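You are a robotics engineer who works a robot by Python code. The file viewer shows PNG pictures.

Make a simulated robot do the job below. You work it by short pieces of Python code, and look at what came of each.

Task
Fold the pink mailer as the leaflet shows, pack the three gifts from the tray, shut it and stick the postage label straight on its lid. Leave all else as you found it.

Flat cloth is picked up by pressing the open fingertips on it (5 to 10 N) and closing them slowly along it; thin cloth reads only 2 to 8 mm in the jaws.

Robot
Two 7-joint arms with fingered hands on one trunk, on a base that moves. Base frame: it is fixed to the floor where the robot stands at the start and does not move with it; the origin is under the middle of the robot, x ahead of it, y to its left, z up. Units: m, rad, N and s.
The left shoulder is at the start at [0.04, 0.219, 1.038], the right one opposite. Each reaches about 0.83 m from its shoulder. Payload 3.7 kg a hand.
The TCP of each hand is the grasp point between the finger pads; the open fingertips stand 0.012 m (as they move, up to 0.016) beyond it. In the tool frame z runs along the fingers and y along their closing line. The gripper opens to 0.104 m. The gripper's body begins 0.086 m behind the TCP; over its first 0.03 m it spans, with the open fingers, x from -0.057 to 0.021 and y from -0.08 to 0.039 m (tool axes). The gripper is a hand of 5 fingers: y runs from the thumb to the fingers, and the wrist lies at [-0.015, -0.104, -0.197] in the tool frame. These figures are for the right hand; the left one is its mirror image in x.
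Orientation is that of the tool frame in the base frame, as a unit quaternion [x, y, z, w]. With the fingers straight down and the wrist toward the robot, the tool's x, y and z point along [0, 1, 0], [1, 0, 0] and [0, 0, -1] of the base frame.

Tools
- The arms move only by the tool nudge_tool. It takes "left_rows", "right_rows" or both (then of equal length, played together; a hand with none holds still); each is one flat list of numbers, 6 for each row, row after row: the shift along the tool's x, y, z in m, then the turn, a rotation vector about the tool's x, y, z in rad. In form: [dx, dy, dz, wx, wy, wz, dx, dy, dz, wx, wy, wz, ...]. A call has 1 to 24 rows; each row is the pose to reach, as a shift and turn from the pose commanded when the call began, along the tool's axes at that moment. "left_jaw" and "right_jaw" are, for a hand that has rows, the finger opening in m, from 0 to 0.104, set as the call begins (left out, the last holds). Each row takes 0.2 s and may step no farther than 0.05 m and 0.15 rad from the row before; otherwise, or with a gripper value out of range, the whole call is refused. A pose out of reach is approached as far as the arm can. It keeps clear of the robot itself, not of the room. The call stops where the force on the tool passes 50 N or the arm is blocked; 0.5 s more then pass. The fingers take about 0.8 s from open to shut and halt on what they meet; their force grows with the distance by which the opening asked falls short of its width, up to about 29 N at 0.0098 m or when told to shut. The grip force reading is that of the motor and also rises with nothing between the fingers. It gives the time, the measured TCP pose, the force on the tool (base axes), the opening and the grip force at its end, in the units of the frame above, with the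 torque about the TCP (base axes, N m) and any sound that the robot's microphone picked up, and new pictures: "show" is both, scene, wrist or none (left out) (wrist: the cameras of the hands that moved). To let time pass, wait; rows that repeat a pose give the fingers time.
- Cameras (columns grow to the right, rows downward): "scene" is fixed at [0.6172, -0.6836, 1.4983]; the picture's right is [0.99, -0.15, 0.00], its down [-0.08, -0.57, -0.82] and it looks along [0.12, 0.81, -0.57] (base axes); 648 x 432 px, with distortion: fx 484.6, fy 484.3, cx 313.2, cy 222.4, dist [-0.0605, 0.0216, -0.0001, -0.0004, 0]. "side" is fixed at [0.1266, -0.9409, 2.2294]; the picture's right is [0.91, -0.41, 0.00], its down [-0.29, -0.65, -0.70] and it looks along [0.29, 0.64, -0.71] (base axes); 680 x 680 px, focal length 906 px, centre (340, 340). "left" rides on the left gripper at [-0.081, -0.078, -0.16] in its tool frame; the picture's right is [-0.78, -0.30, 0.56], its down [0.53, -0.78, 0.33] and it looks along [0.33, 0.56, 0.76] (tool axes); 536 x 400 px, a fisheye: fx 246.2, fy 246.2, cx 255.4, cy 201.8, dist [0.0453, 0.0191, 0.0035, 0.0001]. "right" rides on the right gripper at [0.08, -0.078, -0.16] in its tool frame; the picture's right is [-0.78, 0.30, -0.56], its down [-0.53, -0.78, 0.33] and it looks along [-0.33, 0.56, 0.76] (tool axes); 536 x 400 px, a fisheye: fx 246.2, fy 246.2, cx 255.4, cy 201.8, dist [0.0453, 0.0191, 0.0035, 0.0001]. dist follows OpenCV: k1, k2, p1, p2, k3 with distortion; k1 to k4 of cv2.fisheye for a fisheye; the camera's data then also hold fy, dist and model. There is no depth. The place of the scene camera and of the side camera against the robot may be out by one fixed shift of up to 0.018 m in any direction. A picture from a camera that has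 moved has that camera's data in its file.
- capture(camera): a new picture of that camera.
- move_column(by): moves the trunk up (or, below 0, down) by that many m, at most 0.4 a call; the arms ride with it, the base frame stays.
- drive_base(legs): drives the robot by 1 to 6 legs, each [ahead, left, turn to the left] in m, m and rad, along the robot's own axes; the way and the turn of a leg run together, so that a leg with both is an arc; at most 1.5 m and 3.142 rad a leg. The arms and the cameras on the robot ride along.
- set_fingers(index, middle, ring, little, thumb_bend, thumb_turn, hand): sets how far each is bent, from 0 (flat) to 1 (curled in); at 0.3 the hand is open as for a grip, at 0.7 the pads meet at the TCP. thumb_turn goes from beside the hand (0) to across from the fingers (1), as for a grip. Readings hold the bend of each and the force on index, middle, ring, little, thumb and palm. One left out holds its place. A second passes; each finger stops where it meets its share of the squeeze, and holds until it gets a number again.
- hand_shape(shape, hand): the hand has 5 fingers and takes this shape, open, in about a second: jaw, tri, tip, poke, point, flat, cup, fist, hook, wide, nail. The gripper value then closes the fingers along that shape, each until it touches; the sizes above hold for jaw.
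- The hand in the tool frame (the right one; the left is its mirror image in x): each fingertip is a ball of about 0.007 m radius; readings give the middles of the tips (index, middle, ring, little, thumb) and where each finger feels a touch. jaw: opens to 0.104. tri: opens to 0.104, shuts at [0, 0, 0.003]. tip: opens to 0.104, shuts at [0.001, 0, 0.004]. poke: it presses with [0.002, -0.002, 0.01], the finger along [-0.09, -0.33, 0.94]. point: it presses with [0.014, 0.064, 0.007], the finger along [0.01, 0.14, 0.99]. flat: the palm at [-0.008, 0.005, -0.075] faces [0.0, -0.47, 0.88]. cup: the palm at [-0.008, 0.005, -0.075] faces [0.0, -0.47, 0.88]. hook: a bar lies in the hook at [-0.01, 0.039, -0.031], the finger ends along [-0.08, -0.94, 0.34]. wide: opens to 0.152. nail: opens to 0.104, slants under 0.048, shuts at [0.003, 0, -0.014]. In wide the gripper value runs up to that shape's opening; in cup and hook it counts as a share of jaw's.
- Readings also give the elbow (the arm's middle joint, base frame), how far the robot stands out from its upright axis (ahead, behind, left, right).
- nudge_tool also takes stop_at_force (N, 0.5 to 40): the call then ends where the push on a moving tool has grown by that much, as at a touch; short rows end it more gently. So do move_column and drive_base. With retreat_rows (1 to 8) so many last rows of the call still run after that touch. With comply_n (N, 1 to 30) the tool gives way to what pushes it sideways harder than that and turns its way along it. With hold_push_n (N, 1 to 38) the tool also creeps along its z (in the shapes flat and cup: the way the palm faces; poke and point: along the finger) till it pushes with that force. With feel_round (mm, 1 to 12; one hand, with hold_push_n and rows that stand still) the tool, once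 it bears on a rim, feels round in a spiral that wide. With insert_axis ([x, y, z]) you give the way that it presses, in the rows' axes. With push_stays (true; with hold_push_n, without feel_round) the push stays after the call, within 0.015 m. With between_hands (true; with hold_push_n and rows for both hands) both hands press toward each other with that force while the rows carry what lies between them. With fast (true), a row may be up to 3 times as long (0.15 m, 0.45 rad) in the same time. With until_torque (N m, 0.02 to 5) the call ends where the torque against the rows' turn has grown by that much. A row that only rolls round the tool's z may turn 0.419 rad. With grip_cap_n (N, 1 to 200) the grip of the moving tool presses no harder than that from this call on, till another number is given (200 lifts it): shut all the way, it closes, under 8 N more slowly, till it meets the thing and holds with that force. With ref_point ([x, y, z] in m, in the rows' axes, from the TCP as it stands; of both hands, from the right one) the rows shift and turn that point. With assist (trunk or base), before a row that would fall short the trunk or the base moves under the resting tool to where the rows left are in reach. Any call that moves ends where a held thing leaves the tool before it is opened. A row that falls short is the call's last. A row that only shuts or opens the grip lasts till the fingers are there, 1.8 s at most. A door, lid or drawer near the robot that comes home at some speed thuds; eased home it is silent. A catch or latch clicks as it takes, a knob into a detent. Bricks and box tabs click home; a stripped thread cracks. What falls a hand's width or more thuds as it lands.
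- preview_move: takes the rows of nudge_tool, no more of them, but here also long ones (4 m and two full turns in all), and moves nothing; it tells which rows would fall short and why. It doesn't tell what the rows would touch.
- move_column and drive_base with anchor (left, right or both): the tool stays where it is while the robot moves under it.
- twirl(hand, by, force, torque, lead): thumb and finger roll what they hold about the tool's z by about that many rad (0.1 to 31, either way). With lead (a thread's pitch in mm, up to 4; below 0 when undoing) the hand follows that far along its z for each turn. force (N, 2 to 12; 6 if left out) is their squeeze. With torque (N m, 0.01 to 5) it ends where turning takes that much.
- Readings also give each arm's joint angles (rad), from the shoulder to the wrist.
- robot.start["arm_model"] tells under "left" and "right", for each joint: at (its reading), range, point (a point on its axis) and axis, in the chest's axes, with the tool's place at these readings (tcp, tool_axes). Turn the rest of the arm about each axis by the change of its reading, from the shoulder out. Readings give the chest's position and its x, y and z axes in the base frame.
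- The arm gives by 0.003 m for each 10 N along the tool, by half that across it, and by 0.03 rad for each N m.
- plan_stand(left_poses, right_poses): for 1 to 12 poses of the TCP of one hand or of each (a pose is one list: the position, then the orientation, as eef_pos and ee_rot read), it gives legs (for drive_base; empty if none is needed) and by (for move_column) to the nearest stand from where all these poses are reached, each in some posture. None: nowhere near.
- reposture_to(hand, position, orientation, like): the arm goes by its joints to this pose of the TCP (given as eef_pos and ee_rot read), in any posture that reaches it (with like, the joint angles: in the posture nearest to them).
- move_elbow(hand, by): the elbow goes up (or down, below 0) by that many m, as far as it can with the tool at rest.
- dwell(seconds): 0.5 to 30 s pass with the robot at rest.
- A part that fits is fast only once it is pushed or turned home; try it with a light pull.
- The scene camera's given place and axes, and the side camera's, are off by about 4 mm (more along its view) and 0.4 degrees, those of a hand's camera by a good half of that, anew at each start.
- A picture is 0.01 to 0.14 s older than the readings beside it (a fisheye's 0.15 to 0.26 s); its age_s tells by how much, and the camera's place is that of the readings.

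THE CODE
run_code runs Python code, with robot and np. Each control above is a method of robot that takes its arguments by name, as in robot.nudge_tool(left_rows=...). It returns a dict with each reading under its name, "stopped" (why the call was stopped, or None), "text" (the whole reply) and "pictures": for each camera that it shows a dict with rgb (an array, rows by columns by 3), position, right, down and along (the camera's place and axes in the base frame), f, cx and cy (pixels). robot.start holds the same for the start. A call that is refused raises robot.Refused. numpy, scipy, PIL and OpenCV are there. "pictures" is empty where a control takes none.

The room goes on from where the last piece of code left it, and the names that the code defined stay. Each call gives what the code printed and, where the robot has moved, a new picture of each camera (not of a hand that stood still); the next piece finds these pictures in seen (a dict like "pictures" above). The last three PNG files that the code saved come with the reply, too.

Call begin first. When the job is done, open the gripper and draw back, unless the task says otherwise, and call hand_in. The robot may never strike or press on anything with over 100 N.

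Request:
begin()

```text
The code runs in /workdir/runs/start0.
t: 0.0
left_eef_pos: [0.3499, 0.4737, 1.0357]
left_ee_rot: [0.707, 0.707, 0.001, 0.0]
left_contact_force: [-0.2, -0.6, 0.5]
left_torque: [0.01, 0.02, 0.02]
left_opening: 0.1036
left_grasp_force: 0.1
left_shape: jaw
left_bend: [0.3, 0.3, 0.3, 0.3, 0.3, 0.97]
left_finger forces: [0.0, 0.1, 0.1, 0.0, 0.0, 0.1]
left_fingertips: [[-0.0054, 0.0576, 0.0032], [0.0111, 0.0592, 0.0044], [0.0281, 0.0595, -0.0001], [0.0436, 0.057, -0.0189], [-0.0005, -0.0586, 0.0018]]
left_joint angles: [-0.222, 1.477, 1.03, 1.894, 1.564, -1.742, 0.244]
left_elbow: [0.0435, 0.537, 1.0221]
right_eef_pos: [0.4229, 0.0454, 1.0716]
right_ee_rot: [0.707, 0.707, -0.001, 0.0]
right_contact_force: [0.1, 0.0, 0.6]
right_torque: [-0.02, 0.01, -0.03]
right_opening: 0.1036
right_grasp_force: 0.1
right_shape: jaw
right_bend: [0.3, 0.3, 0.3, 0.3, 0.3, 0.97]
right_finger forces: [0.0, 0.1, 0.0, 0.0, 0.0, 0.1]
right_fingertips: [[0.0064, 0.0586, 0.0029], [-0.0106, 0.0593, 0.0036], [-0.0277, 0.059, -0.0001], [-0.0433, 0.0569, -0.0191], [0.0007, -0.0588, 0.0023]]
right_joint angles: [2.056, 0.175, -1.33, 1.677, -1.709, 1.796, -1.674]
right_elbow: [0.317, -0.2529, 1.1893]
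trunk travel left (down, up): [-0.275, 0.196]
robot x, y, heading: [0.0003, 0.0023, -0.001]
stands out: [0.5, 0.41, 0.598, 0.312]
chest position: [0.0002, 0.0022, 1.0366]
chest axes: [[1.0, 0.0, -0.0006], [0.0, 1.0, -0.0023], [0.0006, 0.0023, 1.0]]
at 0 s; pictures: scene, right, left, side
```

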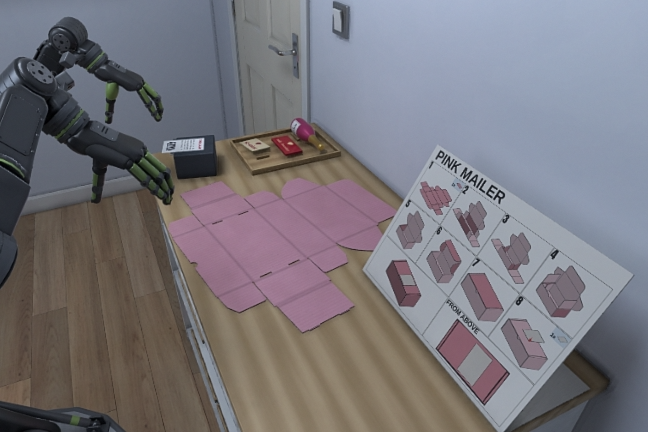

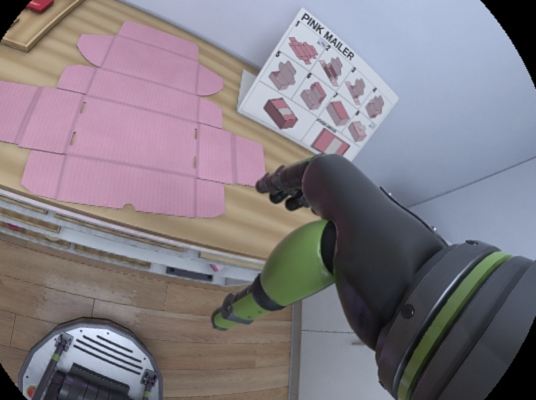

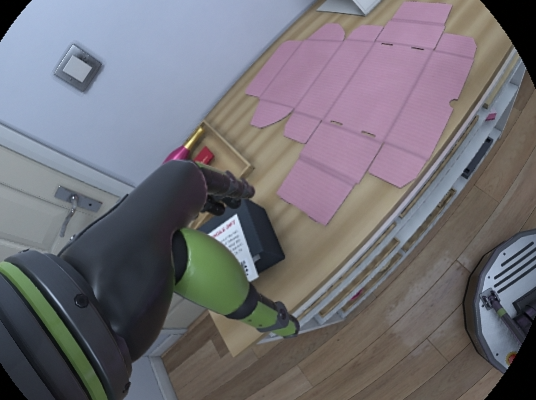

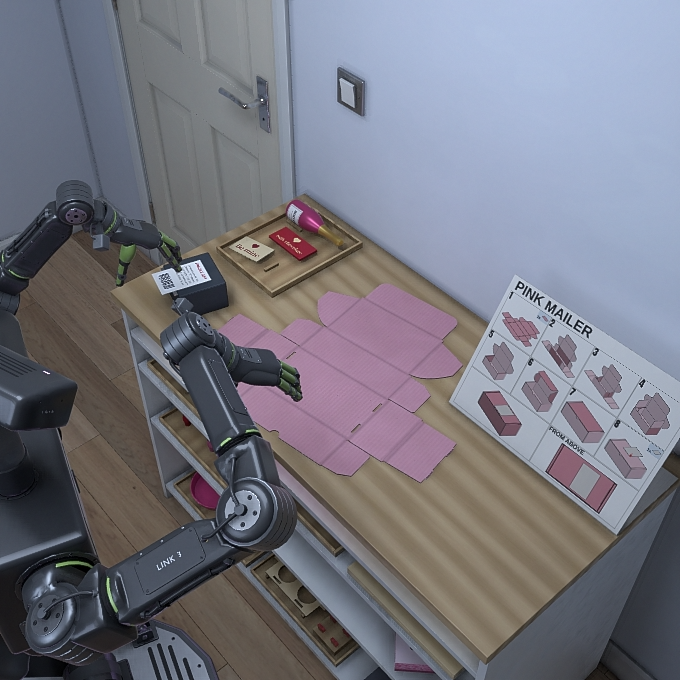

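```python
from PIL import Image
import cv2, json
st=robot.start
print(st.keys())
for k,v in st['pictures'].items():
    print(k,{a:(b if a!='rgb' else b.shape) for a,b in v.items()})
print(st['arm_model'])
def crop(img,x0,y0,x1,y1,s,name):
    im=Image.fromarray(img[y0:y1,x0:x1]).resize((int((x1-x0)*s),int((y1-y0)*s)),Image.LANCZOS); im.save(name)
crop(st['pictures']['scene']['rgb'],350,135,648,432,3.5,'a.png')
crop(st['pictures']['side']['rgb'],440,265,680,540,4,'b.png')
crop(st['pictures']['side']['rgb'],130,180,470,500,3,'c.png')
```

```text
dict_keys(['stopped', 'text', 't', 'left_eef_pos', 'left_ee_rot', 'left_contact_force', 'left_torque', 'left_opening', 'left_grasp_force', 'left_shape', 'left_bend', 'left_finger forces', 'left_fingertips', 'left_joint angles', 'left_elbow', 'right_eef_pos', 'right_ee_rot', 'right_contact_force', 'right_torque', 'right_opening', 'right_grasp_force', 'right_shape', 'right_bend', 'right_finger forces', 'right_fingertips', 'right_joint angles', 'right_elbow', 'trunk travel left (down, up)', 'robot x, y, heading', 'stands out', 'chest position', 'chest axes', 'pictures', 'arm_model'])
scene {'position': array([ 0.6172, -0.6836,  1.4983]), 'right': array([ 0.9891, -0.1473,  0.    ]), 'down': array([-0.0842, -0.5654, -0.8205]), 'along': array([ 0.1209,  0.8116, -0.5716]), 'f': 484.6, 'cx': 313.2, 'cy': 222.4, 'fy': 484.3, 'dist': array([-0.0605,  0.0216, -0.0001, -0.0004,  0.    ]), 'model': 'radial', 'age_s': 0.102, 'rgb': (432, 648, 3)}
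right {'position': array([0.3455, 0.1265, 1.2302]), 'right': array([ 0.2962, -0.7754,  0.5577]), 'down': array([-0.7775, -0.5348, -0.3307]), 'along': array([ 0.5546, -0.3357, -0.7613]), 'f': 246.2, 'cx': 255.4, 'cy': 201.8, 'fy': 246.2, 'dist': array([0.0453, 0.0191, 0.0035, 0.0001]), 'model': 'fisheye', 'age_s': 0.17, 'rgb': (400, 536, 3)}
left {'position': array([0.2725, 0.392 , 1.1943]), 'right': array([-0.2981, -0.7757, -0.5563]), 'down': array([-0.7763,  0.5361, -0.3317]), 'along': array([ 0.5555,  0.333 , -0.762 ]), 'f': 246.2, 'cx': 255.4, 'cy': 201.8, 'fy': 246.2, 'dist': array([0.0453, 0.0191, 0.0035, 0.0001]), 'model': 'fisheye', 'age_s': 0.173, 'rgb': (400, 536, 3)}
side {'position': array([ 0.1266, -0.9409,  2.2294]), 'right': array([ 0.9117, -0.4108,  0.    ]), 'down': array([-0.2916, -0.6472, -0.7043]), 'along': array([ 0.2893,  0.6421, -0.7099]), 'f': 906.0, 'cx': 340.0, 'cy': 340.0, 'age_s': 0.061, 'rgb': (680, 680, 3)}
{'left': {'at': [-0.22235, 1.47707, 1.03027, 1.89421, 1.56312, -1.74166, 0.24452], 'range': [[-1.15192, 2.96706], [-0.40143, 2.56563], [-2.56563, 2.56563], [0.03491, 2.51327], [-2.86234, 2.86234], [-2.00713, 2.00713], [-3.00197, 3.00197]], 'point': [[0.0394, 0.1482, 0.001], [0.0394, 0.2168, 0.0011], [0.0374, 0.3115, -0.0074], [0.0466, 0.5342, -0.0127], [0.1125, 0.5309, 0.0567], [0.244, 0.4828, 0.1983], [0.2771, 0.4829, 0.1543]], 'axis': [[0.0, -1.0, -0.0023], [0.9755, 0.0005, -0.2199], [0.0206, -0.9958, 0.0891], [0.7238, -0.0466, -0.6885], [-0.6605, 0.2419, -0.7108], [-0.1941, -0.9695, -0.1496], [-0.6024, -0.0026, 0.7982]], 'slides': [False, False, False, False, False, False, False], 'tcp': [0.3486, 0.4684, 0.001], 'tool_axes': [[0.0009, 1.0, 0.0039], [1.0, -0.0009, 0.0007], [0.0007, 0.0039, -1.0]]}, 'right': {'at': [2.05547, 0.17488, -1.32924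, 1.67691, -1.7092, 1.79647, -1.6736], 'range': [[-1.15192, 2.96706], [-0.40143, 2.56563], [-2.56563, 2.56563], [0.03491, 2.51327], [-2.86234, 2.86234], [-2.00713, 2.00713], [-3.00197, 3.00197]], 'point': [[0.0394, -0.153, 0.0003], [0.0394, -0.2215, 0.0001], [0.1222, -0.2382, 0.0438], [0.3164, -0.2579, 0.1516], [0.3287, -0.1686, 0.184], [0.3178, 0.0242, 0.2323], [0.3509, 0.0244, 0.1884]], 'axis': [[0.0, -1.0, -0.0023], [0.4665, 0.002, -0.8845], [0.871, -0.175, 0.459], [-0.4898, -0.2375, 0.8389], [-0.0547, 0.9686, 0.2423], [-0.7942, 0.1049, -0.5986], [0.6021, 0.0028, -0.7984]], 'slides': [False, False, False, False, False, False, False], 'tcp': [0.4223, 0.0399, 0.0351], 'tool_axes': [[0.0002, 1.0, 0.0036], [1.0, -0.0002, 0.0004], [0.0004, 0.0036, -1.0]]}}
at 0 s; pictures: a.png, b.png, c.png
```

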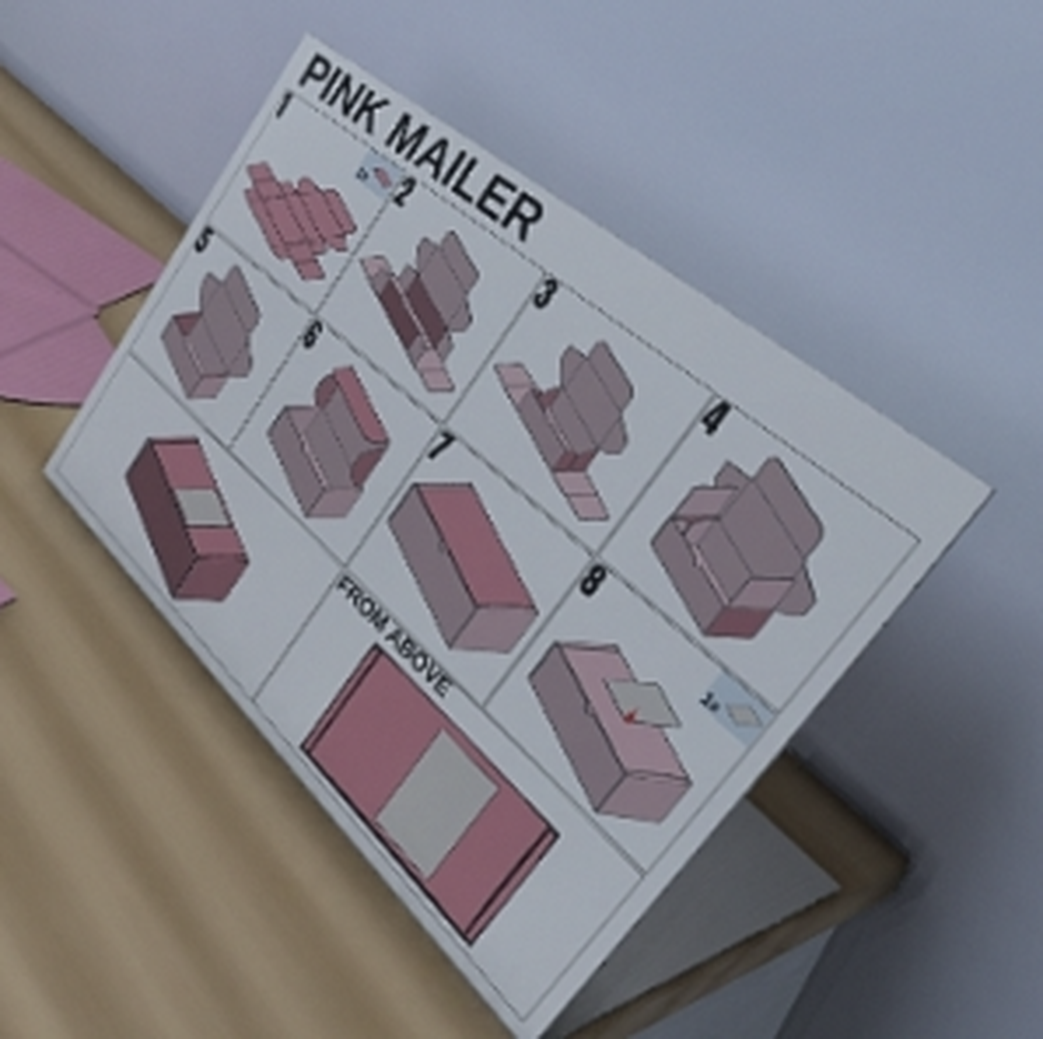

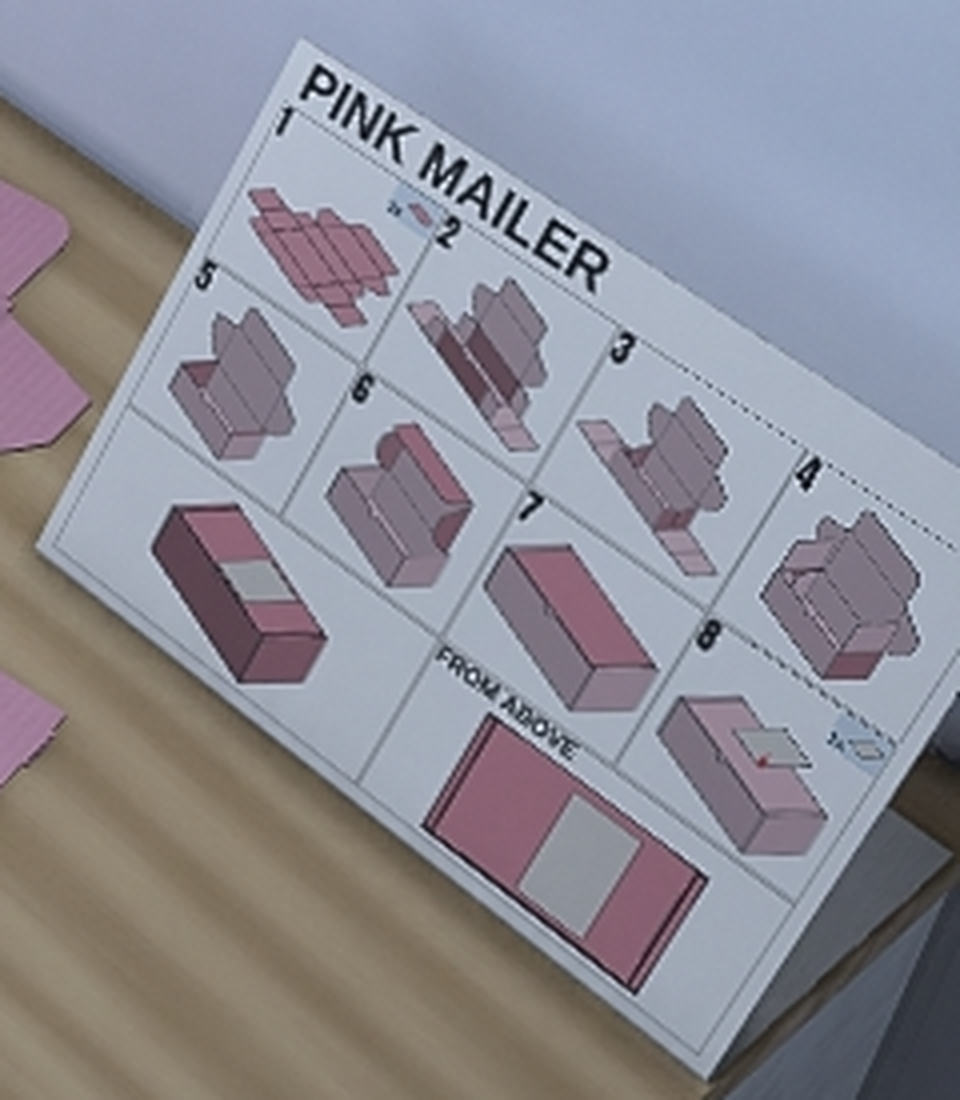

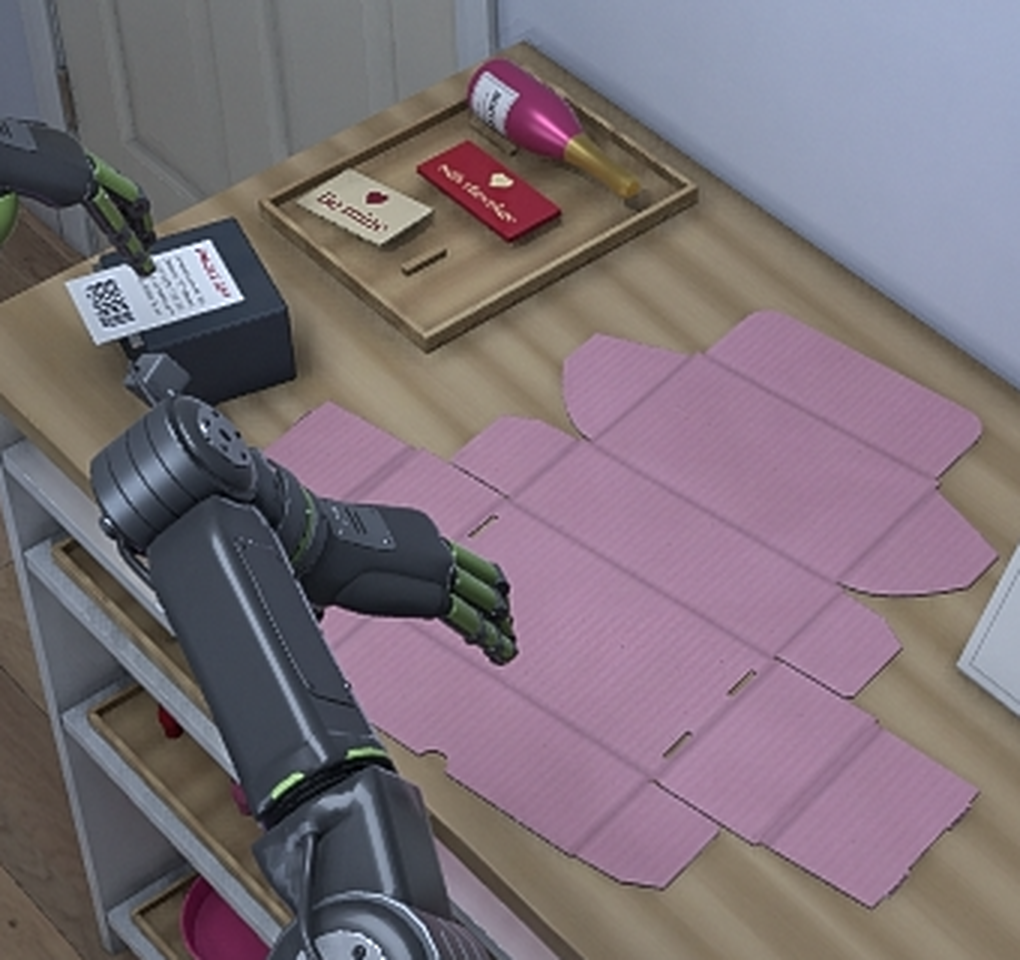

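```python
import numpy as np, cv2
from PIL import Image, ImageDraw
from scipy.spatial.transform import Rotation as Rot
from scipy.optimize import least_squares
np.set_printoptions(precision=4,suppress=True,linewidth=150)
def camR(c): return np.array([c['right'],c['down'],c['along']])
def proj(c,P):
    P=np.atleast_2d(np.array(P,float)); X=(P-np.array(c['position']))@camR(c).T
    f=c['f']; fy=c.get('fy',f); m=c.get('model',None)
    if m=='fisheye':
        r=np.hypot(X[:,0],X[:,1]); th=np.arctan2(r,X[:,2]); k=c['dist']
        td=th*(1+k[0]*th**2+k[1]*th**4+k[2]*th**6+k[3]*th**8)
        s=td/np.maximum(r,1e-9); u=X[:,0]*s; v=X[:,1]*s
    else:
        u=X[:,0]/X[:,2]; v=X[:,1]/X[:,2]
        if m is not None:
            k1,k2,p1,p2,k3=c['dist']; r2=u*u+v*v; d=1+k1*r2+k2*r2**2+k3*r2**3
            u,v=u*d+2*p1*u*v+p2*(r2+2*u*u), v*d+p1*(r2+2*v*v)+2*p2*u*v
    return np.stack([u*f+c['cx'],v*fy+c['cy']],1)
def ray(c,uv):
    f=c['f']; fy=c.get('fy',f); m=c.get('model',None)
    u=(uv[0]-c['cx'])/f; v=(uv[1]-c['cy'])/fy
    if m=='fisheye':
        td=np.hypot(u,v); k=c['dist']; th=td
        for i in range(30): th=td/(1+k[0]*th**2+k[1]*th**4+k[2]*th**6+k[3]*th**8)
        d=np.array([u/max(td,1e-9)*np.sin(th),v/max(td,1e-9)*np.sin(th),np.cos(th)])
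    else:
        if m is not None:
            k1,k2,p1,p2,k3=c['dist']; x,y=u,v
            for i in range(20):
                r2=x*x+y*y; dd=1+k1*r2+k2*r2**2+k3*r2**3
                x,y=(u-2*p1*x*y-p2*(r2+2*x*x))/dd,(v-p1*(r2+2*y*y)-2*p2*x*y)/dd
            u,v=x,y
        d=np.array([u,v,1.])
    d=camR(c).T@d; return d/np.linalg.norm(d)
def onz(c,uv,z):
    d=ray(c,uv); p=np.array(c['position']); return p+d*(z-p[2])/d[2]
def tri(obs):
    A=np.zeros((3,3)); b=np.zeros(3)
    for c,uv in obs:
        d=ray(c,uv); M=np.eye(3)-np.outer(d,d); A+=M; b+=M@np.array(c['position'])
    P=np.linalg.solve(A,b)
    return P,[float(np.round(np.linalg.norm(proj(c,P)[0]-np.array(uv)),1)) for c,uv in obs]
def ortho(c,z,x0,x1,y0,y1,res=0.001,grid=0.05):
    # picture: up = +x, left = +y
    xs=np.arange(x1,x0,-res); ys=np.arange(y1,y0,-res)
    X,Y=np.meshgrid(xs,ys,indexing='ij'); P=np.stack([X.ravel(),Y.ravel(),np.full(X.size,z)],1)
    uv=proj(c,P).astype(np.float32)
    im=cv2.remap(c['rgb'],uv[:,0].reshape(X.shape),uv[:,1].reshape(X.shape),cv2.INTER_CUBIC)
    im=Image.fromarray(im)
    if grid:
        d=ImageDraw.Draw(im)
        for x in np.arange(np.ceil(x0/grid)*grid,x1,grid):
            r=(x1-x)/res; d.line([(0,r),(12,r)],fill=(255,255,0)); d.text((14,r-5),'%.2f'%x,fill=(255,255,0))
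            for y in np.arange(np.ceil(y0/grid)*grid,y1,grid):
                q=(y1-y)/res; d.line([(q-2,r),(q+2,r)],fill=(0,255,255)); d.line([(q,r-2),(q,r+2)],fill=(0,255,255))
        for y in np.arange(np.ceil(y0/grid)*grid,y1,grid):
            q=(y1-y)/res; d.line([(q,0),(q,12)],fill=(255,255,0)); d.text((q-10,14),'%.2f'%y,fill=(255,255,0))
    return im
def zoom(c,x0,y0,x1,y1,s,name=None,step=20,pts=None):
    img=c['rgb'] if isinstance(c,dict) else c
    H,W=img.shape[:2]; x0=max(0,int(x0));y0=max(0,int(y0));x1=min(W,int(x1));y1=min(H,int(y1))
    im=Image.fromarray(img[y0:y1,x0:x1]).resize((int((x1-x0)*s),int((y1-y0)*s)),Image.BICUBIC)
    d=ImageDraw.Draw(im)
    if step:
        for x in range(int(np.ceil(x0/step)*step),x1,step):
            q=(x-x0+0.5)*s; d.line([(q,0),(q,8)],fill=(255,255,0)); d.text((q-8,9),str(x),fill=(255,255,0))
        for y in range(int(np.ceil(y0/step)*step),y1,step):
            q=(y-y0+0.5)*s; d.line([(0,q),(8,q)],fill=(255,255,0)); d.text((10,q-5),str(y),fill=(255,255,0))
    if pts is not None:
        for u,v in proj(c,pts):
            q=(u-x0+0.5)*s; r=(v-y0+0.5)*s; d.ellipse([q-2,r-2,q+2,r+2],outline=(0,255,0))
    if name: im.save(name)
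    return im
P0=st['pictures']
zoom(P0['scene'],150,160,410,345,4,'a.png')
zoom(P0['right'],0,0,280,230,4,'b.png')
zoom(P0['left'],230,0,490,240,4,'c.png')
```

```text
at 0 s; pictures: a.png, b.png, c.png
```

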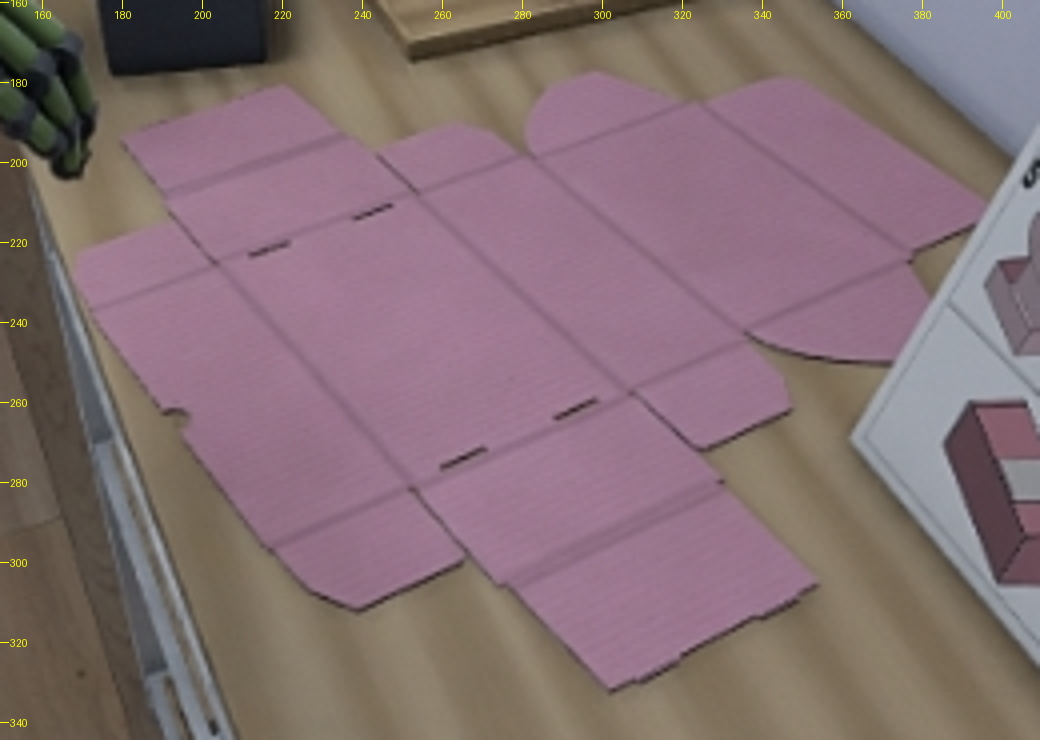

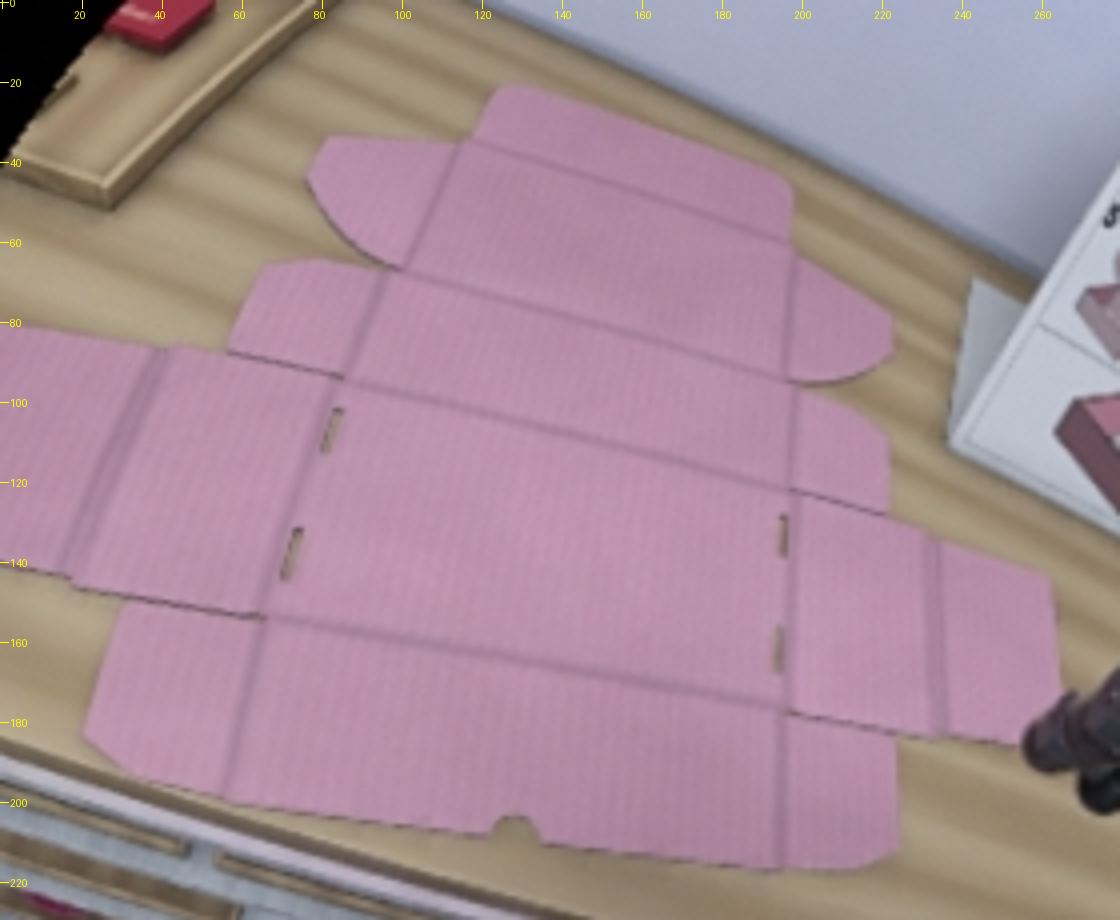

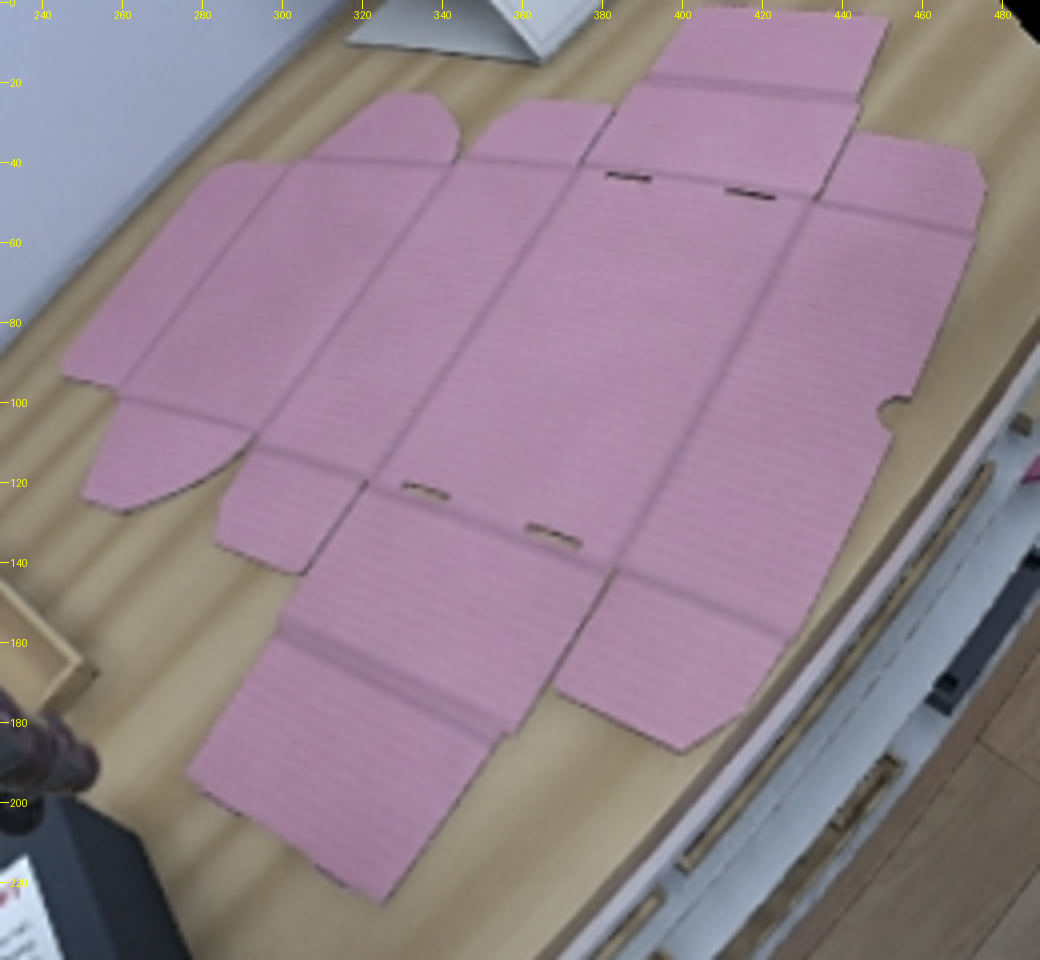

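```python
def zp(x0,y0,s,q,r): return (x0+q/s-0.5,y0+r/s-0.5)
S=lambda q,r:(P0['scene'],zp(150,160,4,q,r))
Rr=lambda q,r:(P0['right'],zp(0,0,4,q,r))
L=lambda q,r:(P0['left'],zp(230,0,4,q,r))
pts={'FL':[S(218,264),Rr(264,618),L(616,568)],'FR':[S(412,487),Rr(787,710),L(815,201)],'BL':[S(418,192),Rr(345,378),L(368,480)],'BR':[S(630,391),Rr(791,490),L(580,166)],
'slotLF':[S(269,249),Rr(292,553),L(553,535)],'slotRB':[S(575,409),Rr(783,535),L(628,177)]}
for k,v in pts.items():
    print(k,tri(v),tri(v[1:]))
```

```text
FL (array([0.4966, 0.2976, 0.8261]), [0.3, 2.1, 2.0]) (array([0.4953, 0.2975, 0.8286]), [2.1, 2.0])
FR (array([0.6045, 0.0822, 0.8241]), [0.7, 2.4, 1.7]) (array([0.6038, 0.0832, 0.8261]), [2.1, 2.0])
BL (array([0.6194, 0.3582, 0.8256]), [0.4, 1.4, 1.9]) (array([0.6181, 0.3578, 0.8264]), [1.7, 1.6])
BR (array([0.7258, 0.1433, 0.8242]), [0.4, 1.9, 1.8]) (array([0.7203, 0.1448, 0.8293]), [1.7, 1.7])
slotLF (array([0.5276, 0.3087, 0.8267]), [0.4, 2.2, 1.7]) (array([0.5267, 0.3087, 0.8288]), [1.9, 1.8])
slotRB (array([0.6948, 0.1325, 0.8244]), [0.4, 2.0, 1.6]) (array([0.692 , 0.1337, 0.8277]), [1.8, 1.7])
at 0 s; pictures: none, as the robot has not moved
```

```python
ortho(P0['side'],0.825,0.25,1.2,-0.5,0.85,0.0012).save('a.png')
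ortho(P0['right'],0.826,0.35,1.05,-0.15,0.65,0.0008).save('b.png')
def rect(img,q,W,H):
    M=cv2.getPerspectiveTransform(np.float32(q),np.float32([[0,0],[W,0],[W,H],[0,H]]))
    return cv2.warpPerspective(img,M,(W,H),flags=cv2.INTER_CUBIC)
a=rect(P0['scene']['rgb'],[[437.5,144],[634,275],[500,433],[362.5,269.5]],1200,900)
Image.fromarray(a).save('c.png')
```

```text
at 0 s; pictures: a.png, b.png, c.png
```

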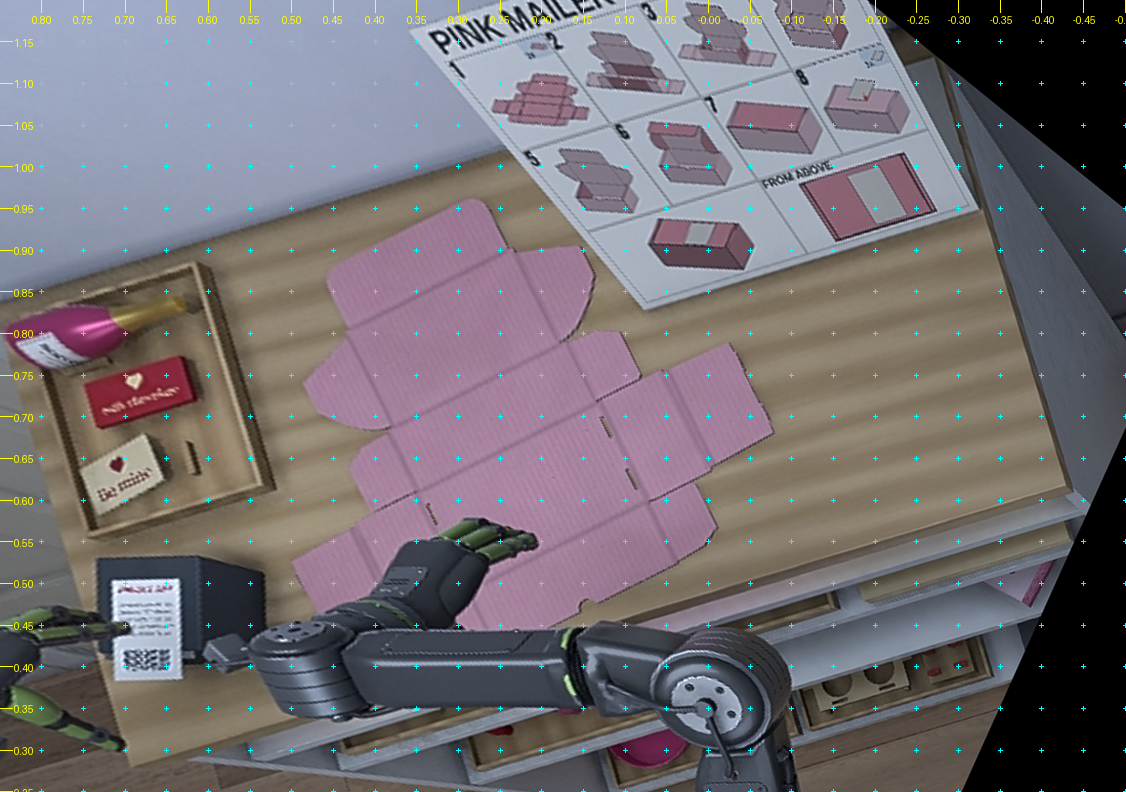

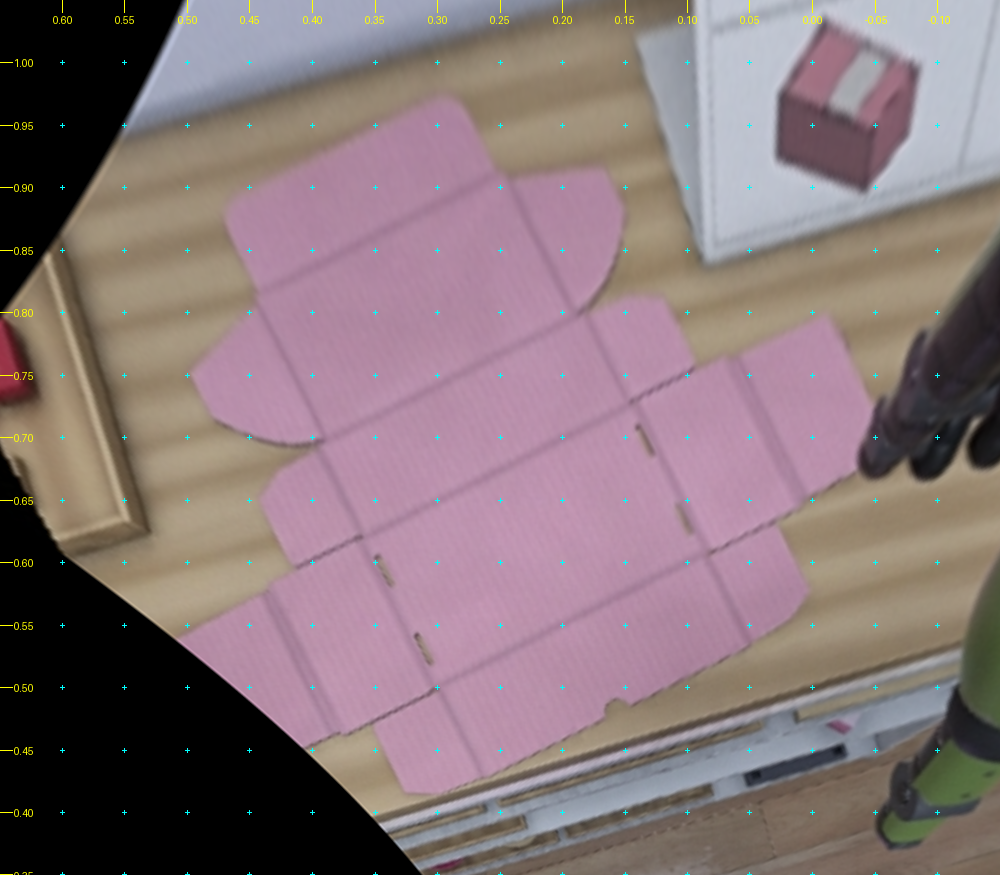

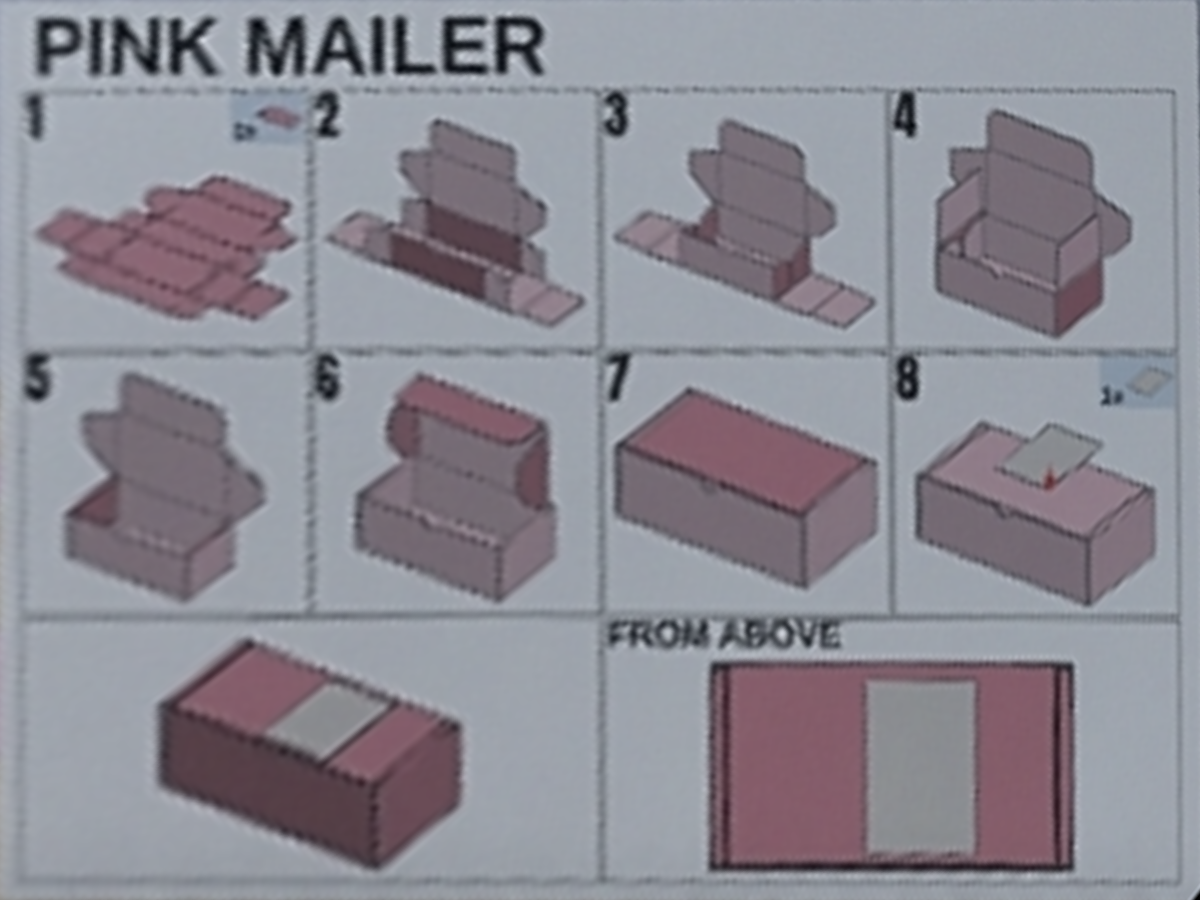

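```python
import time
r=robot.capture(camera='side'); print(r.keys()); print(r['text'][:600])
for c,uvs in [('side',[(111,292),(486,660),(304,194),(680,481)]),('scene',[(152,176),(238,432),(608,382),(317,124)])]:
    for uv in uvs: print(c,uv,onz(P0[c],uv,0.825))
zoom(P0['side'],0,380,420,680,2.5,'a.png')
zoom(P0['scene'],140,100,360,200,5,'b.png')
zoom(P0['side'],130,185,380,330,4.5,'c.png')
```

```text
dict_keys(['stopped', 'text', 'taken', 'pictures'])
taken
side (111, 292) [0.2818 0.6883 0.825 ]
side (486, 660) [ 0.6148 -0.4321  0.825 ]
side (304, 194) [0.8332 0.8551 0.825 ]
side (680, 481) [ 1.1309 -0.2773  0.825 ]
scene (152, 176) [0.3408 0.568  0.825 ]
scene (238, 432) [ 0.5657 -0.2591  0.825 ]
scene (608, 382) [ 1.1803 -0.2647  0.825 ]
scene (317, 124) [0.86   0.8571 0.825 ]
at 0 s; pictures: a.png, b.png, c.png
```

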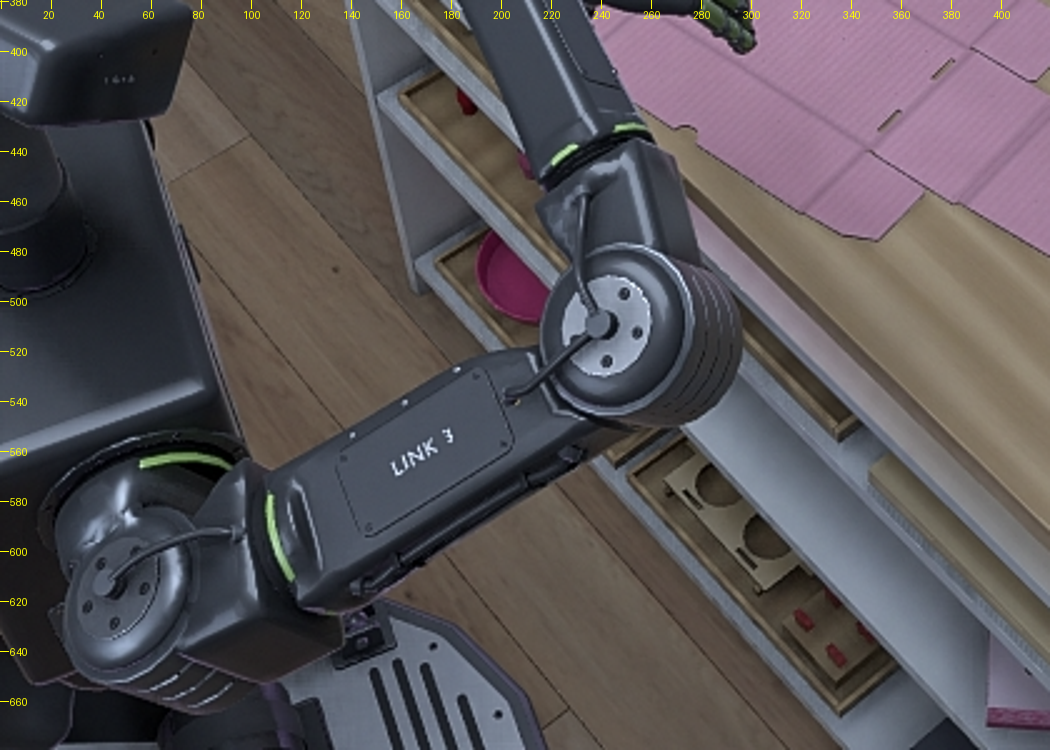

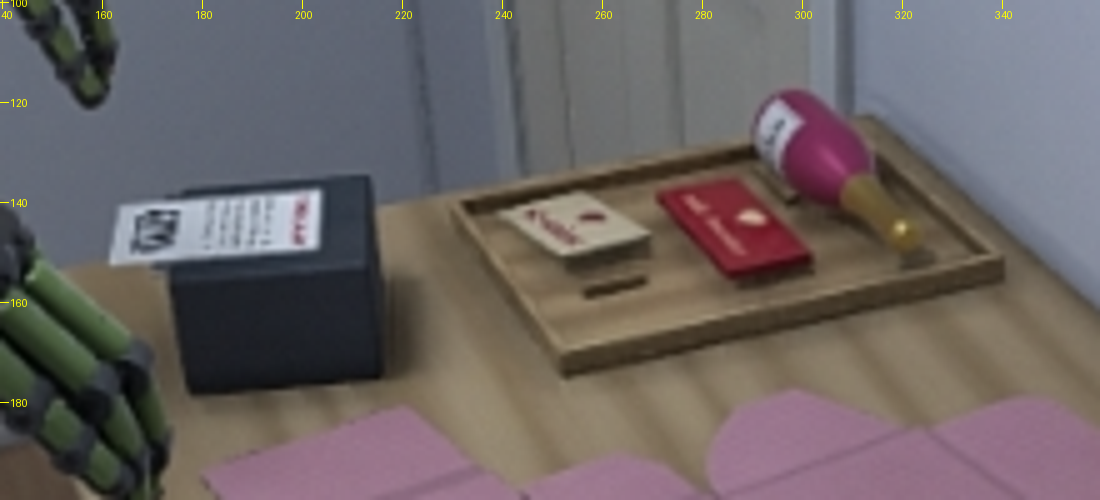

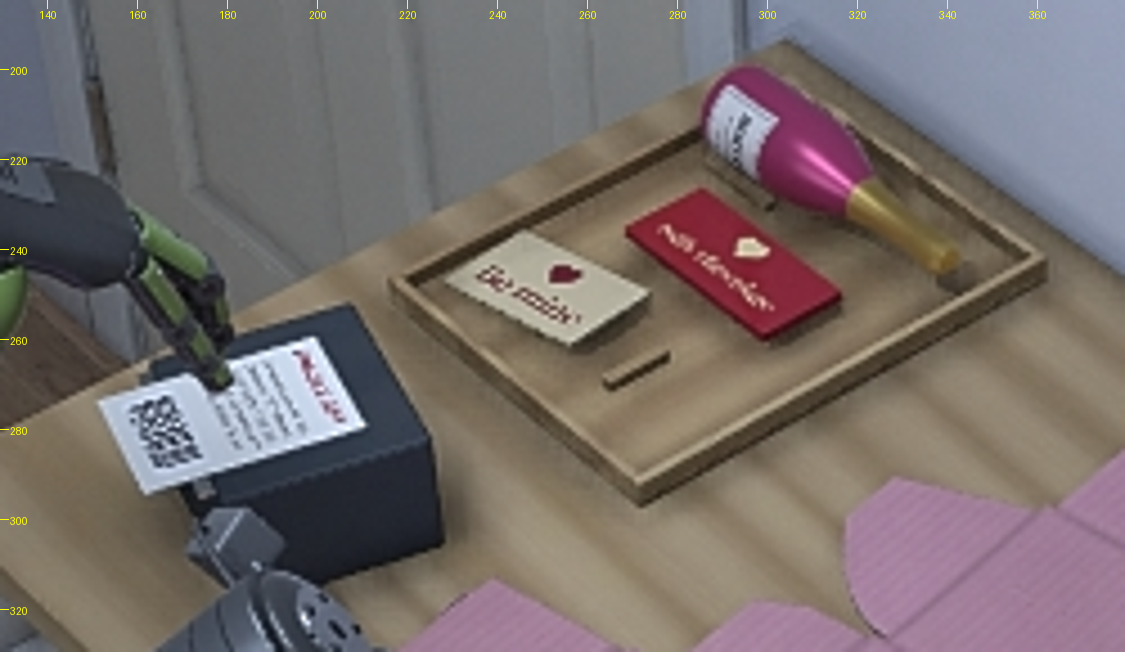

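```python
TH=np.radians(16.5)
RT=Rot.from_euler('z',-TH)      # base -> table frame
RTm=RT.as_matrix()
def camT(c):
    c=dict(c)
    if c.get('T'): return c
    for k in ('position','right','down','along'): c[k]=RTm@np.array(c[k],float)
    c['T']=True; return c
ST={}; CMD={}; PIC={}
def upd(r):
    ST.update({k:v for k,v in r.items() if k!='pictures'})
    for k,c in (r.get('pictures') or {}).items(): PIC[k]=camT(c)
    return r
upd(st)
def pose(h): return RTm@np.array(ST[h+'_eef_pos']), RT*Rot.from_quat(ST[h+'_ee_rot'])
def force(h): return RTm@np.array(ST[h+'_contact_force'])
def tips(h):
    p,R=pose(h); return p+R.apply(np.array(ST[h+'_fingertips']))
def ori(z,y):
    z=np.array(z,float); z/=np.linalg.norm(z); y=np.array(y,float); y-=z*(y@z); y/=np.linalg.norm(y)
    return Rot.from_matrix(np.stack([np.cross(y,z),y,z],1))
DOWN=ori([0,0,-1],[1,0,0])
def rz(d): return Rot.from_euler('z',d,degrees=True)
def ry(d): return Rot.from_euler('y',d,degrees=True)
def rx(d): return Rot.from_euler('x',d,degrees=True)
def sync(*hs):
    for h in (hs or ('left','right')): CMD[h]=pose(h)
sync()
def rep(*hs):
    for h in (hs or ('left','right')):
        p,R=pose(h); M=R.as_matrix()
        print(h,'p',p,'y',M[:,1].round(2),'z',M[:,2].round(2),'F',force(h).round(1),'open',ST[h+'_opening'],'grip',ST[h+'_grasp_force'],'ff',ST[h+'_finger forces'],'q',np.round(ST[h+'_joint angles'],2))
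def lerp(a,b,s):
    return a[0]+(b[0]-a[0])*s, a[1]*Rot.from_rotvec((a[1].inv()*b[1]).as_rotvec()*s)
def dense(way,step,astep):
    hs=list(way); n=len(way[hs[0]]); out={h:[] for h in hs}; cur={h:CMD[h] for h in hs}
    for i in range(n):
        k=1
        for h in hs:
            b=way[h][i]; k=max(k,int(np.ceil(np.linalg.norm(b[0]-cur[h][0])/step-1e-6)),int(np.ceil((cur[h][1].inv()*b[1]).magnitude()/astep-1e-6)))
        for h in hs:
            b=way[h][i]
            out[h]+=[lerp(cur[h],b,(j+1)/k) for j in range(k)]; cur[h]=b
    return out
def torows(h,ps):
    p0,R0=CMD[h]; rows=[]
    for p,R in ps: rows+=list(R0.inv().apply(p-p0))+list((R0.inv()*R).as_rotvec())
    return [float(x) for x in rows]
def norm_way(w,h):
    if isinstance(w,tuple): w=[w]
    out=[]; R=CMD[h][1]
    for a in w:
        if isinstance(a,tuple): R=a[1]; out.append((np.array(a[0],float),R))
        else: out.append((np.array(a,float),R))
    return out
SKIP=('left_','right_','t:','trunk','robot x','stands','chest')
def extra(r):
    t=[l for l in r['text'].split('\n') if not l.startswith(SKIP)]
    return ' | '.join(t)
def go(left=None,right=None,step=0.03,astep=0.12,resync=True,quiet=False,**kw):
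    way={h:w for h,w in (('left',left),('right',right)) if w is not None}
    if resync:
        for h in way:
            # in free air the measured pose is the best guess of the commanded one
            if np.linalg.norm(force(h))<1.5: sync(h)
    way={h:norm_way(w,h) for h,w in way.items()}
    d=dense(way,step,astep); n=len(next(iter(d.values())))
    r=None
    for i in range(0,n,24):
        a={h+'_rows':torows(h,d[h][i:i+24]) for h in d}
        r=upd(robot.nudge_tool(**a,**kw))
        e=extra(r)
        if r['stopped']:
            print('STOPPED:',r['stopped'],'|',e); sync(*d); break
        if not quiet and len(e)>22: print(e)
        for h in d:
            CMD[h]=d[h][min(i+23,n-1)]
            if np.linalg.norm(pose(h)[0]-CMD[h][0])>0.012: print('short',h,pose(h)[0]-CMD[h][0]); sync(h)
    return r
def prev(left=None,right=None):
    way={h:norm_way(w,h) for h,w in (('left',left),('right',right)) if w is not None}
    r=robot.preview_move(**{h+'_rows':torows(h,w) for h,w in way.items()}); print(r['text']); return r
def snap(*cs):
    for c in (cs or ('scene','side','left','right')):
        r=robot.capture(camera=c); PIC[c]=camT(r['pictures'][c])
    return dict(PIC)
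P0T={k:camT(c) for k,c in P0.items()}
r=upd(robot.drive_base(legs=[[0,0,float(TH)]])); print(r['text']); sync(); rep()
```

```text
t: 1.5
left_eef_pos: [0.1971, 0.5539, 1.0354]
left_ee_rot: [0.596, 0.803, 0.0, 0.001]
left_contact_force: [0.3, -0.6, -0.3]
left_torque: [0.02, -0.04, 0.0]
left_opening: 0.104
left_grasp_force: 0.0
left_shape: jaw
left_bend: [0.3, 0.3, 0.3, 0.3, 0.3, 0.97]
left_finger forces: [0.0, 0.0, 0.0, 0.0, 0.0, 0.0]
left_fingertips: [[-0.0054, 0.0576, 0.0032], [0.0111, 0.0592, 0.0044], [0.0281, 0.0595, -0.0001], [0.0436, 0.057, -0.0189], [-0.0005, -0.0586, 0.0018]]
left_joint angles: [-0.222, 1.477, 1.03, 1.894, 1.564, -1.742, 0.244]
left_elbow: [-0.1072, 0.531, 1.0233]
right_eef_pos: [0.3922, 0.1645, 1.0706]
right_ee_rot: [0.596, 0.803, -0.001, 0.0]
right_contact_force: [-0.1, 0.4, -0.8]
right_torque: [0.05, 0.01, 0.01]
right_opening: 0.1036
right_grasp_force: 0.0
right_shape: jaw
right_bend: [0.3, 0.3, 0.3, 0.3, 0.3, 0.97]
right_finger forces: [0.0, 0.0, 0.1, 0.0, 0.1, 0.1]
right_fingertips: [[0.0064, 0.0586, 0.0029], [-0.0106, 0.0593, 0.0036], [-0.0277, 0.059, -0.0001], [-0.0433, 0.0569, -0.0191], [0.0007, -0.0588, 0.0023]]
right_joint angles: [2.056, 0.175, -1.33, 1.677, -1.709, 1.798, -1.674]
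right_elbow: [0.3767, -0.1527, 1.1857]
trunk travel left (down, up): [-0.275, 0.196]
robot x, y, heading: [0.0011, 0.0009, 0.295]
stands out: [0.5, 0.409, 0.598, 0.312]
chest position: [-0.0002, 0.0021, 1.0366]
chest axes: [[0.9573, 0.2892, -0.0008], [-0.2892, 0.9573, -0.0021], [0.0002, 0.0022, 1.0]]
left p [0.3463 0.4751 1.0354] y [1.   0.01 0.  ] z [ 0. -0. -1.] F [ 0.1 -0.7 -0.3] open 0.104 grip 0.0 ff [0.0, 0.0, 0.0, 0.0, 0.0, 0.0] q [-0.22  1.48  1.03  1.89  1.56 -1.74  0.24]
right p [0.4228 0.0463 1.0706] y [ 1.    0.01 -0.  ] z [-0. -0. -1.] F [ 0.   0.4 -0.8] open 0.1036 grip 0.0 ff [0.0, 0.0, 0.1, 0.0, 0.1, 0.1] q [ 2.06  0.18 -1.33  1.68 -1.71  1.8  -1.67]
at 2 s; pictures: scene, right, left, side
```

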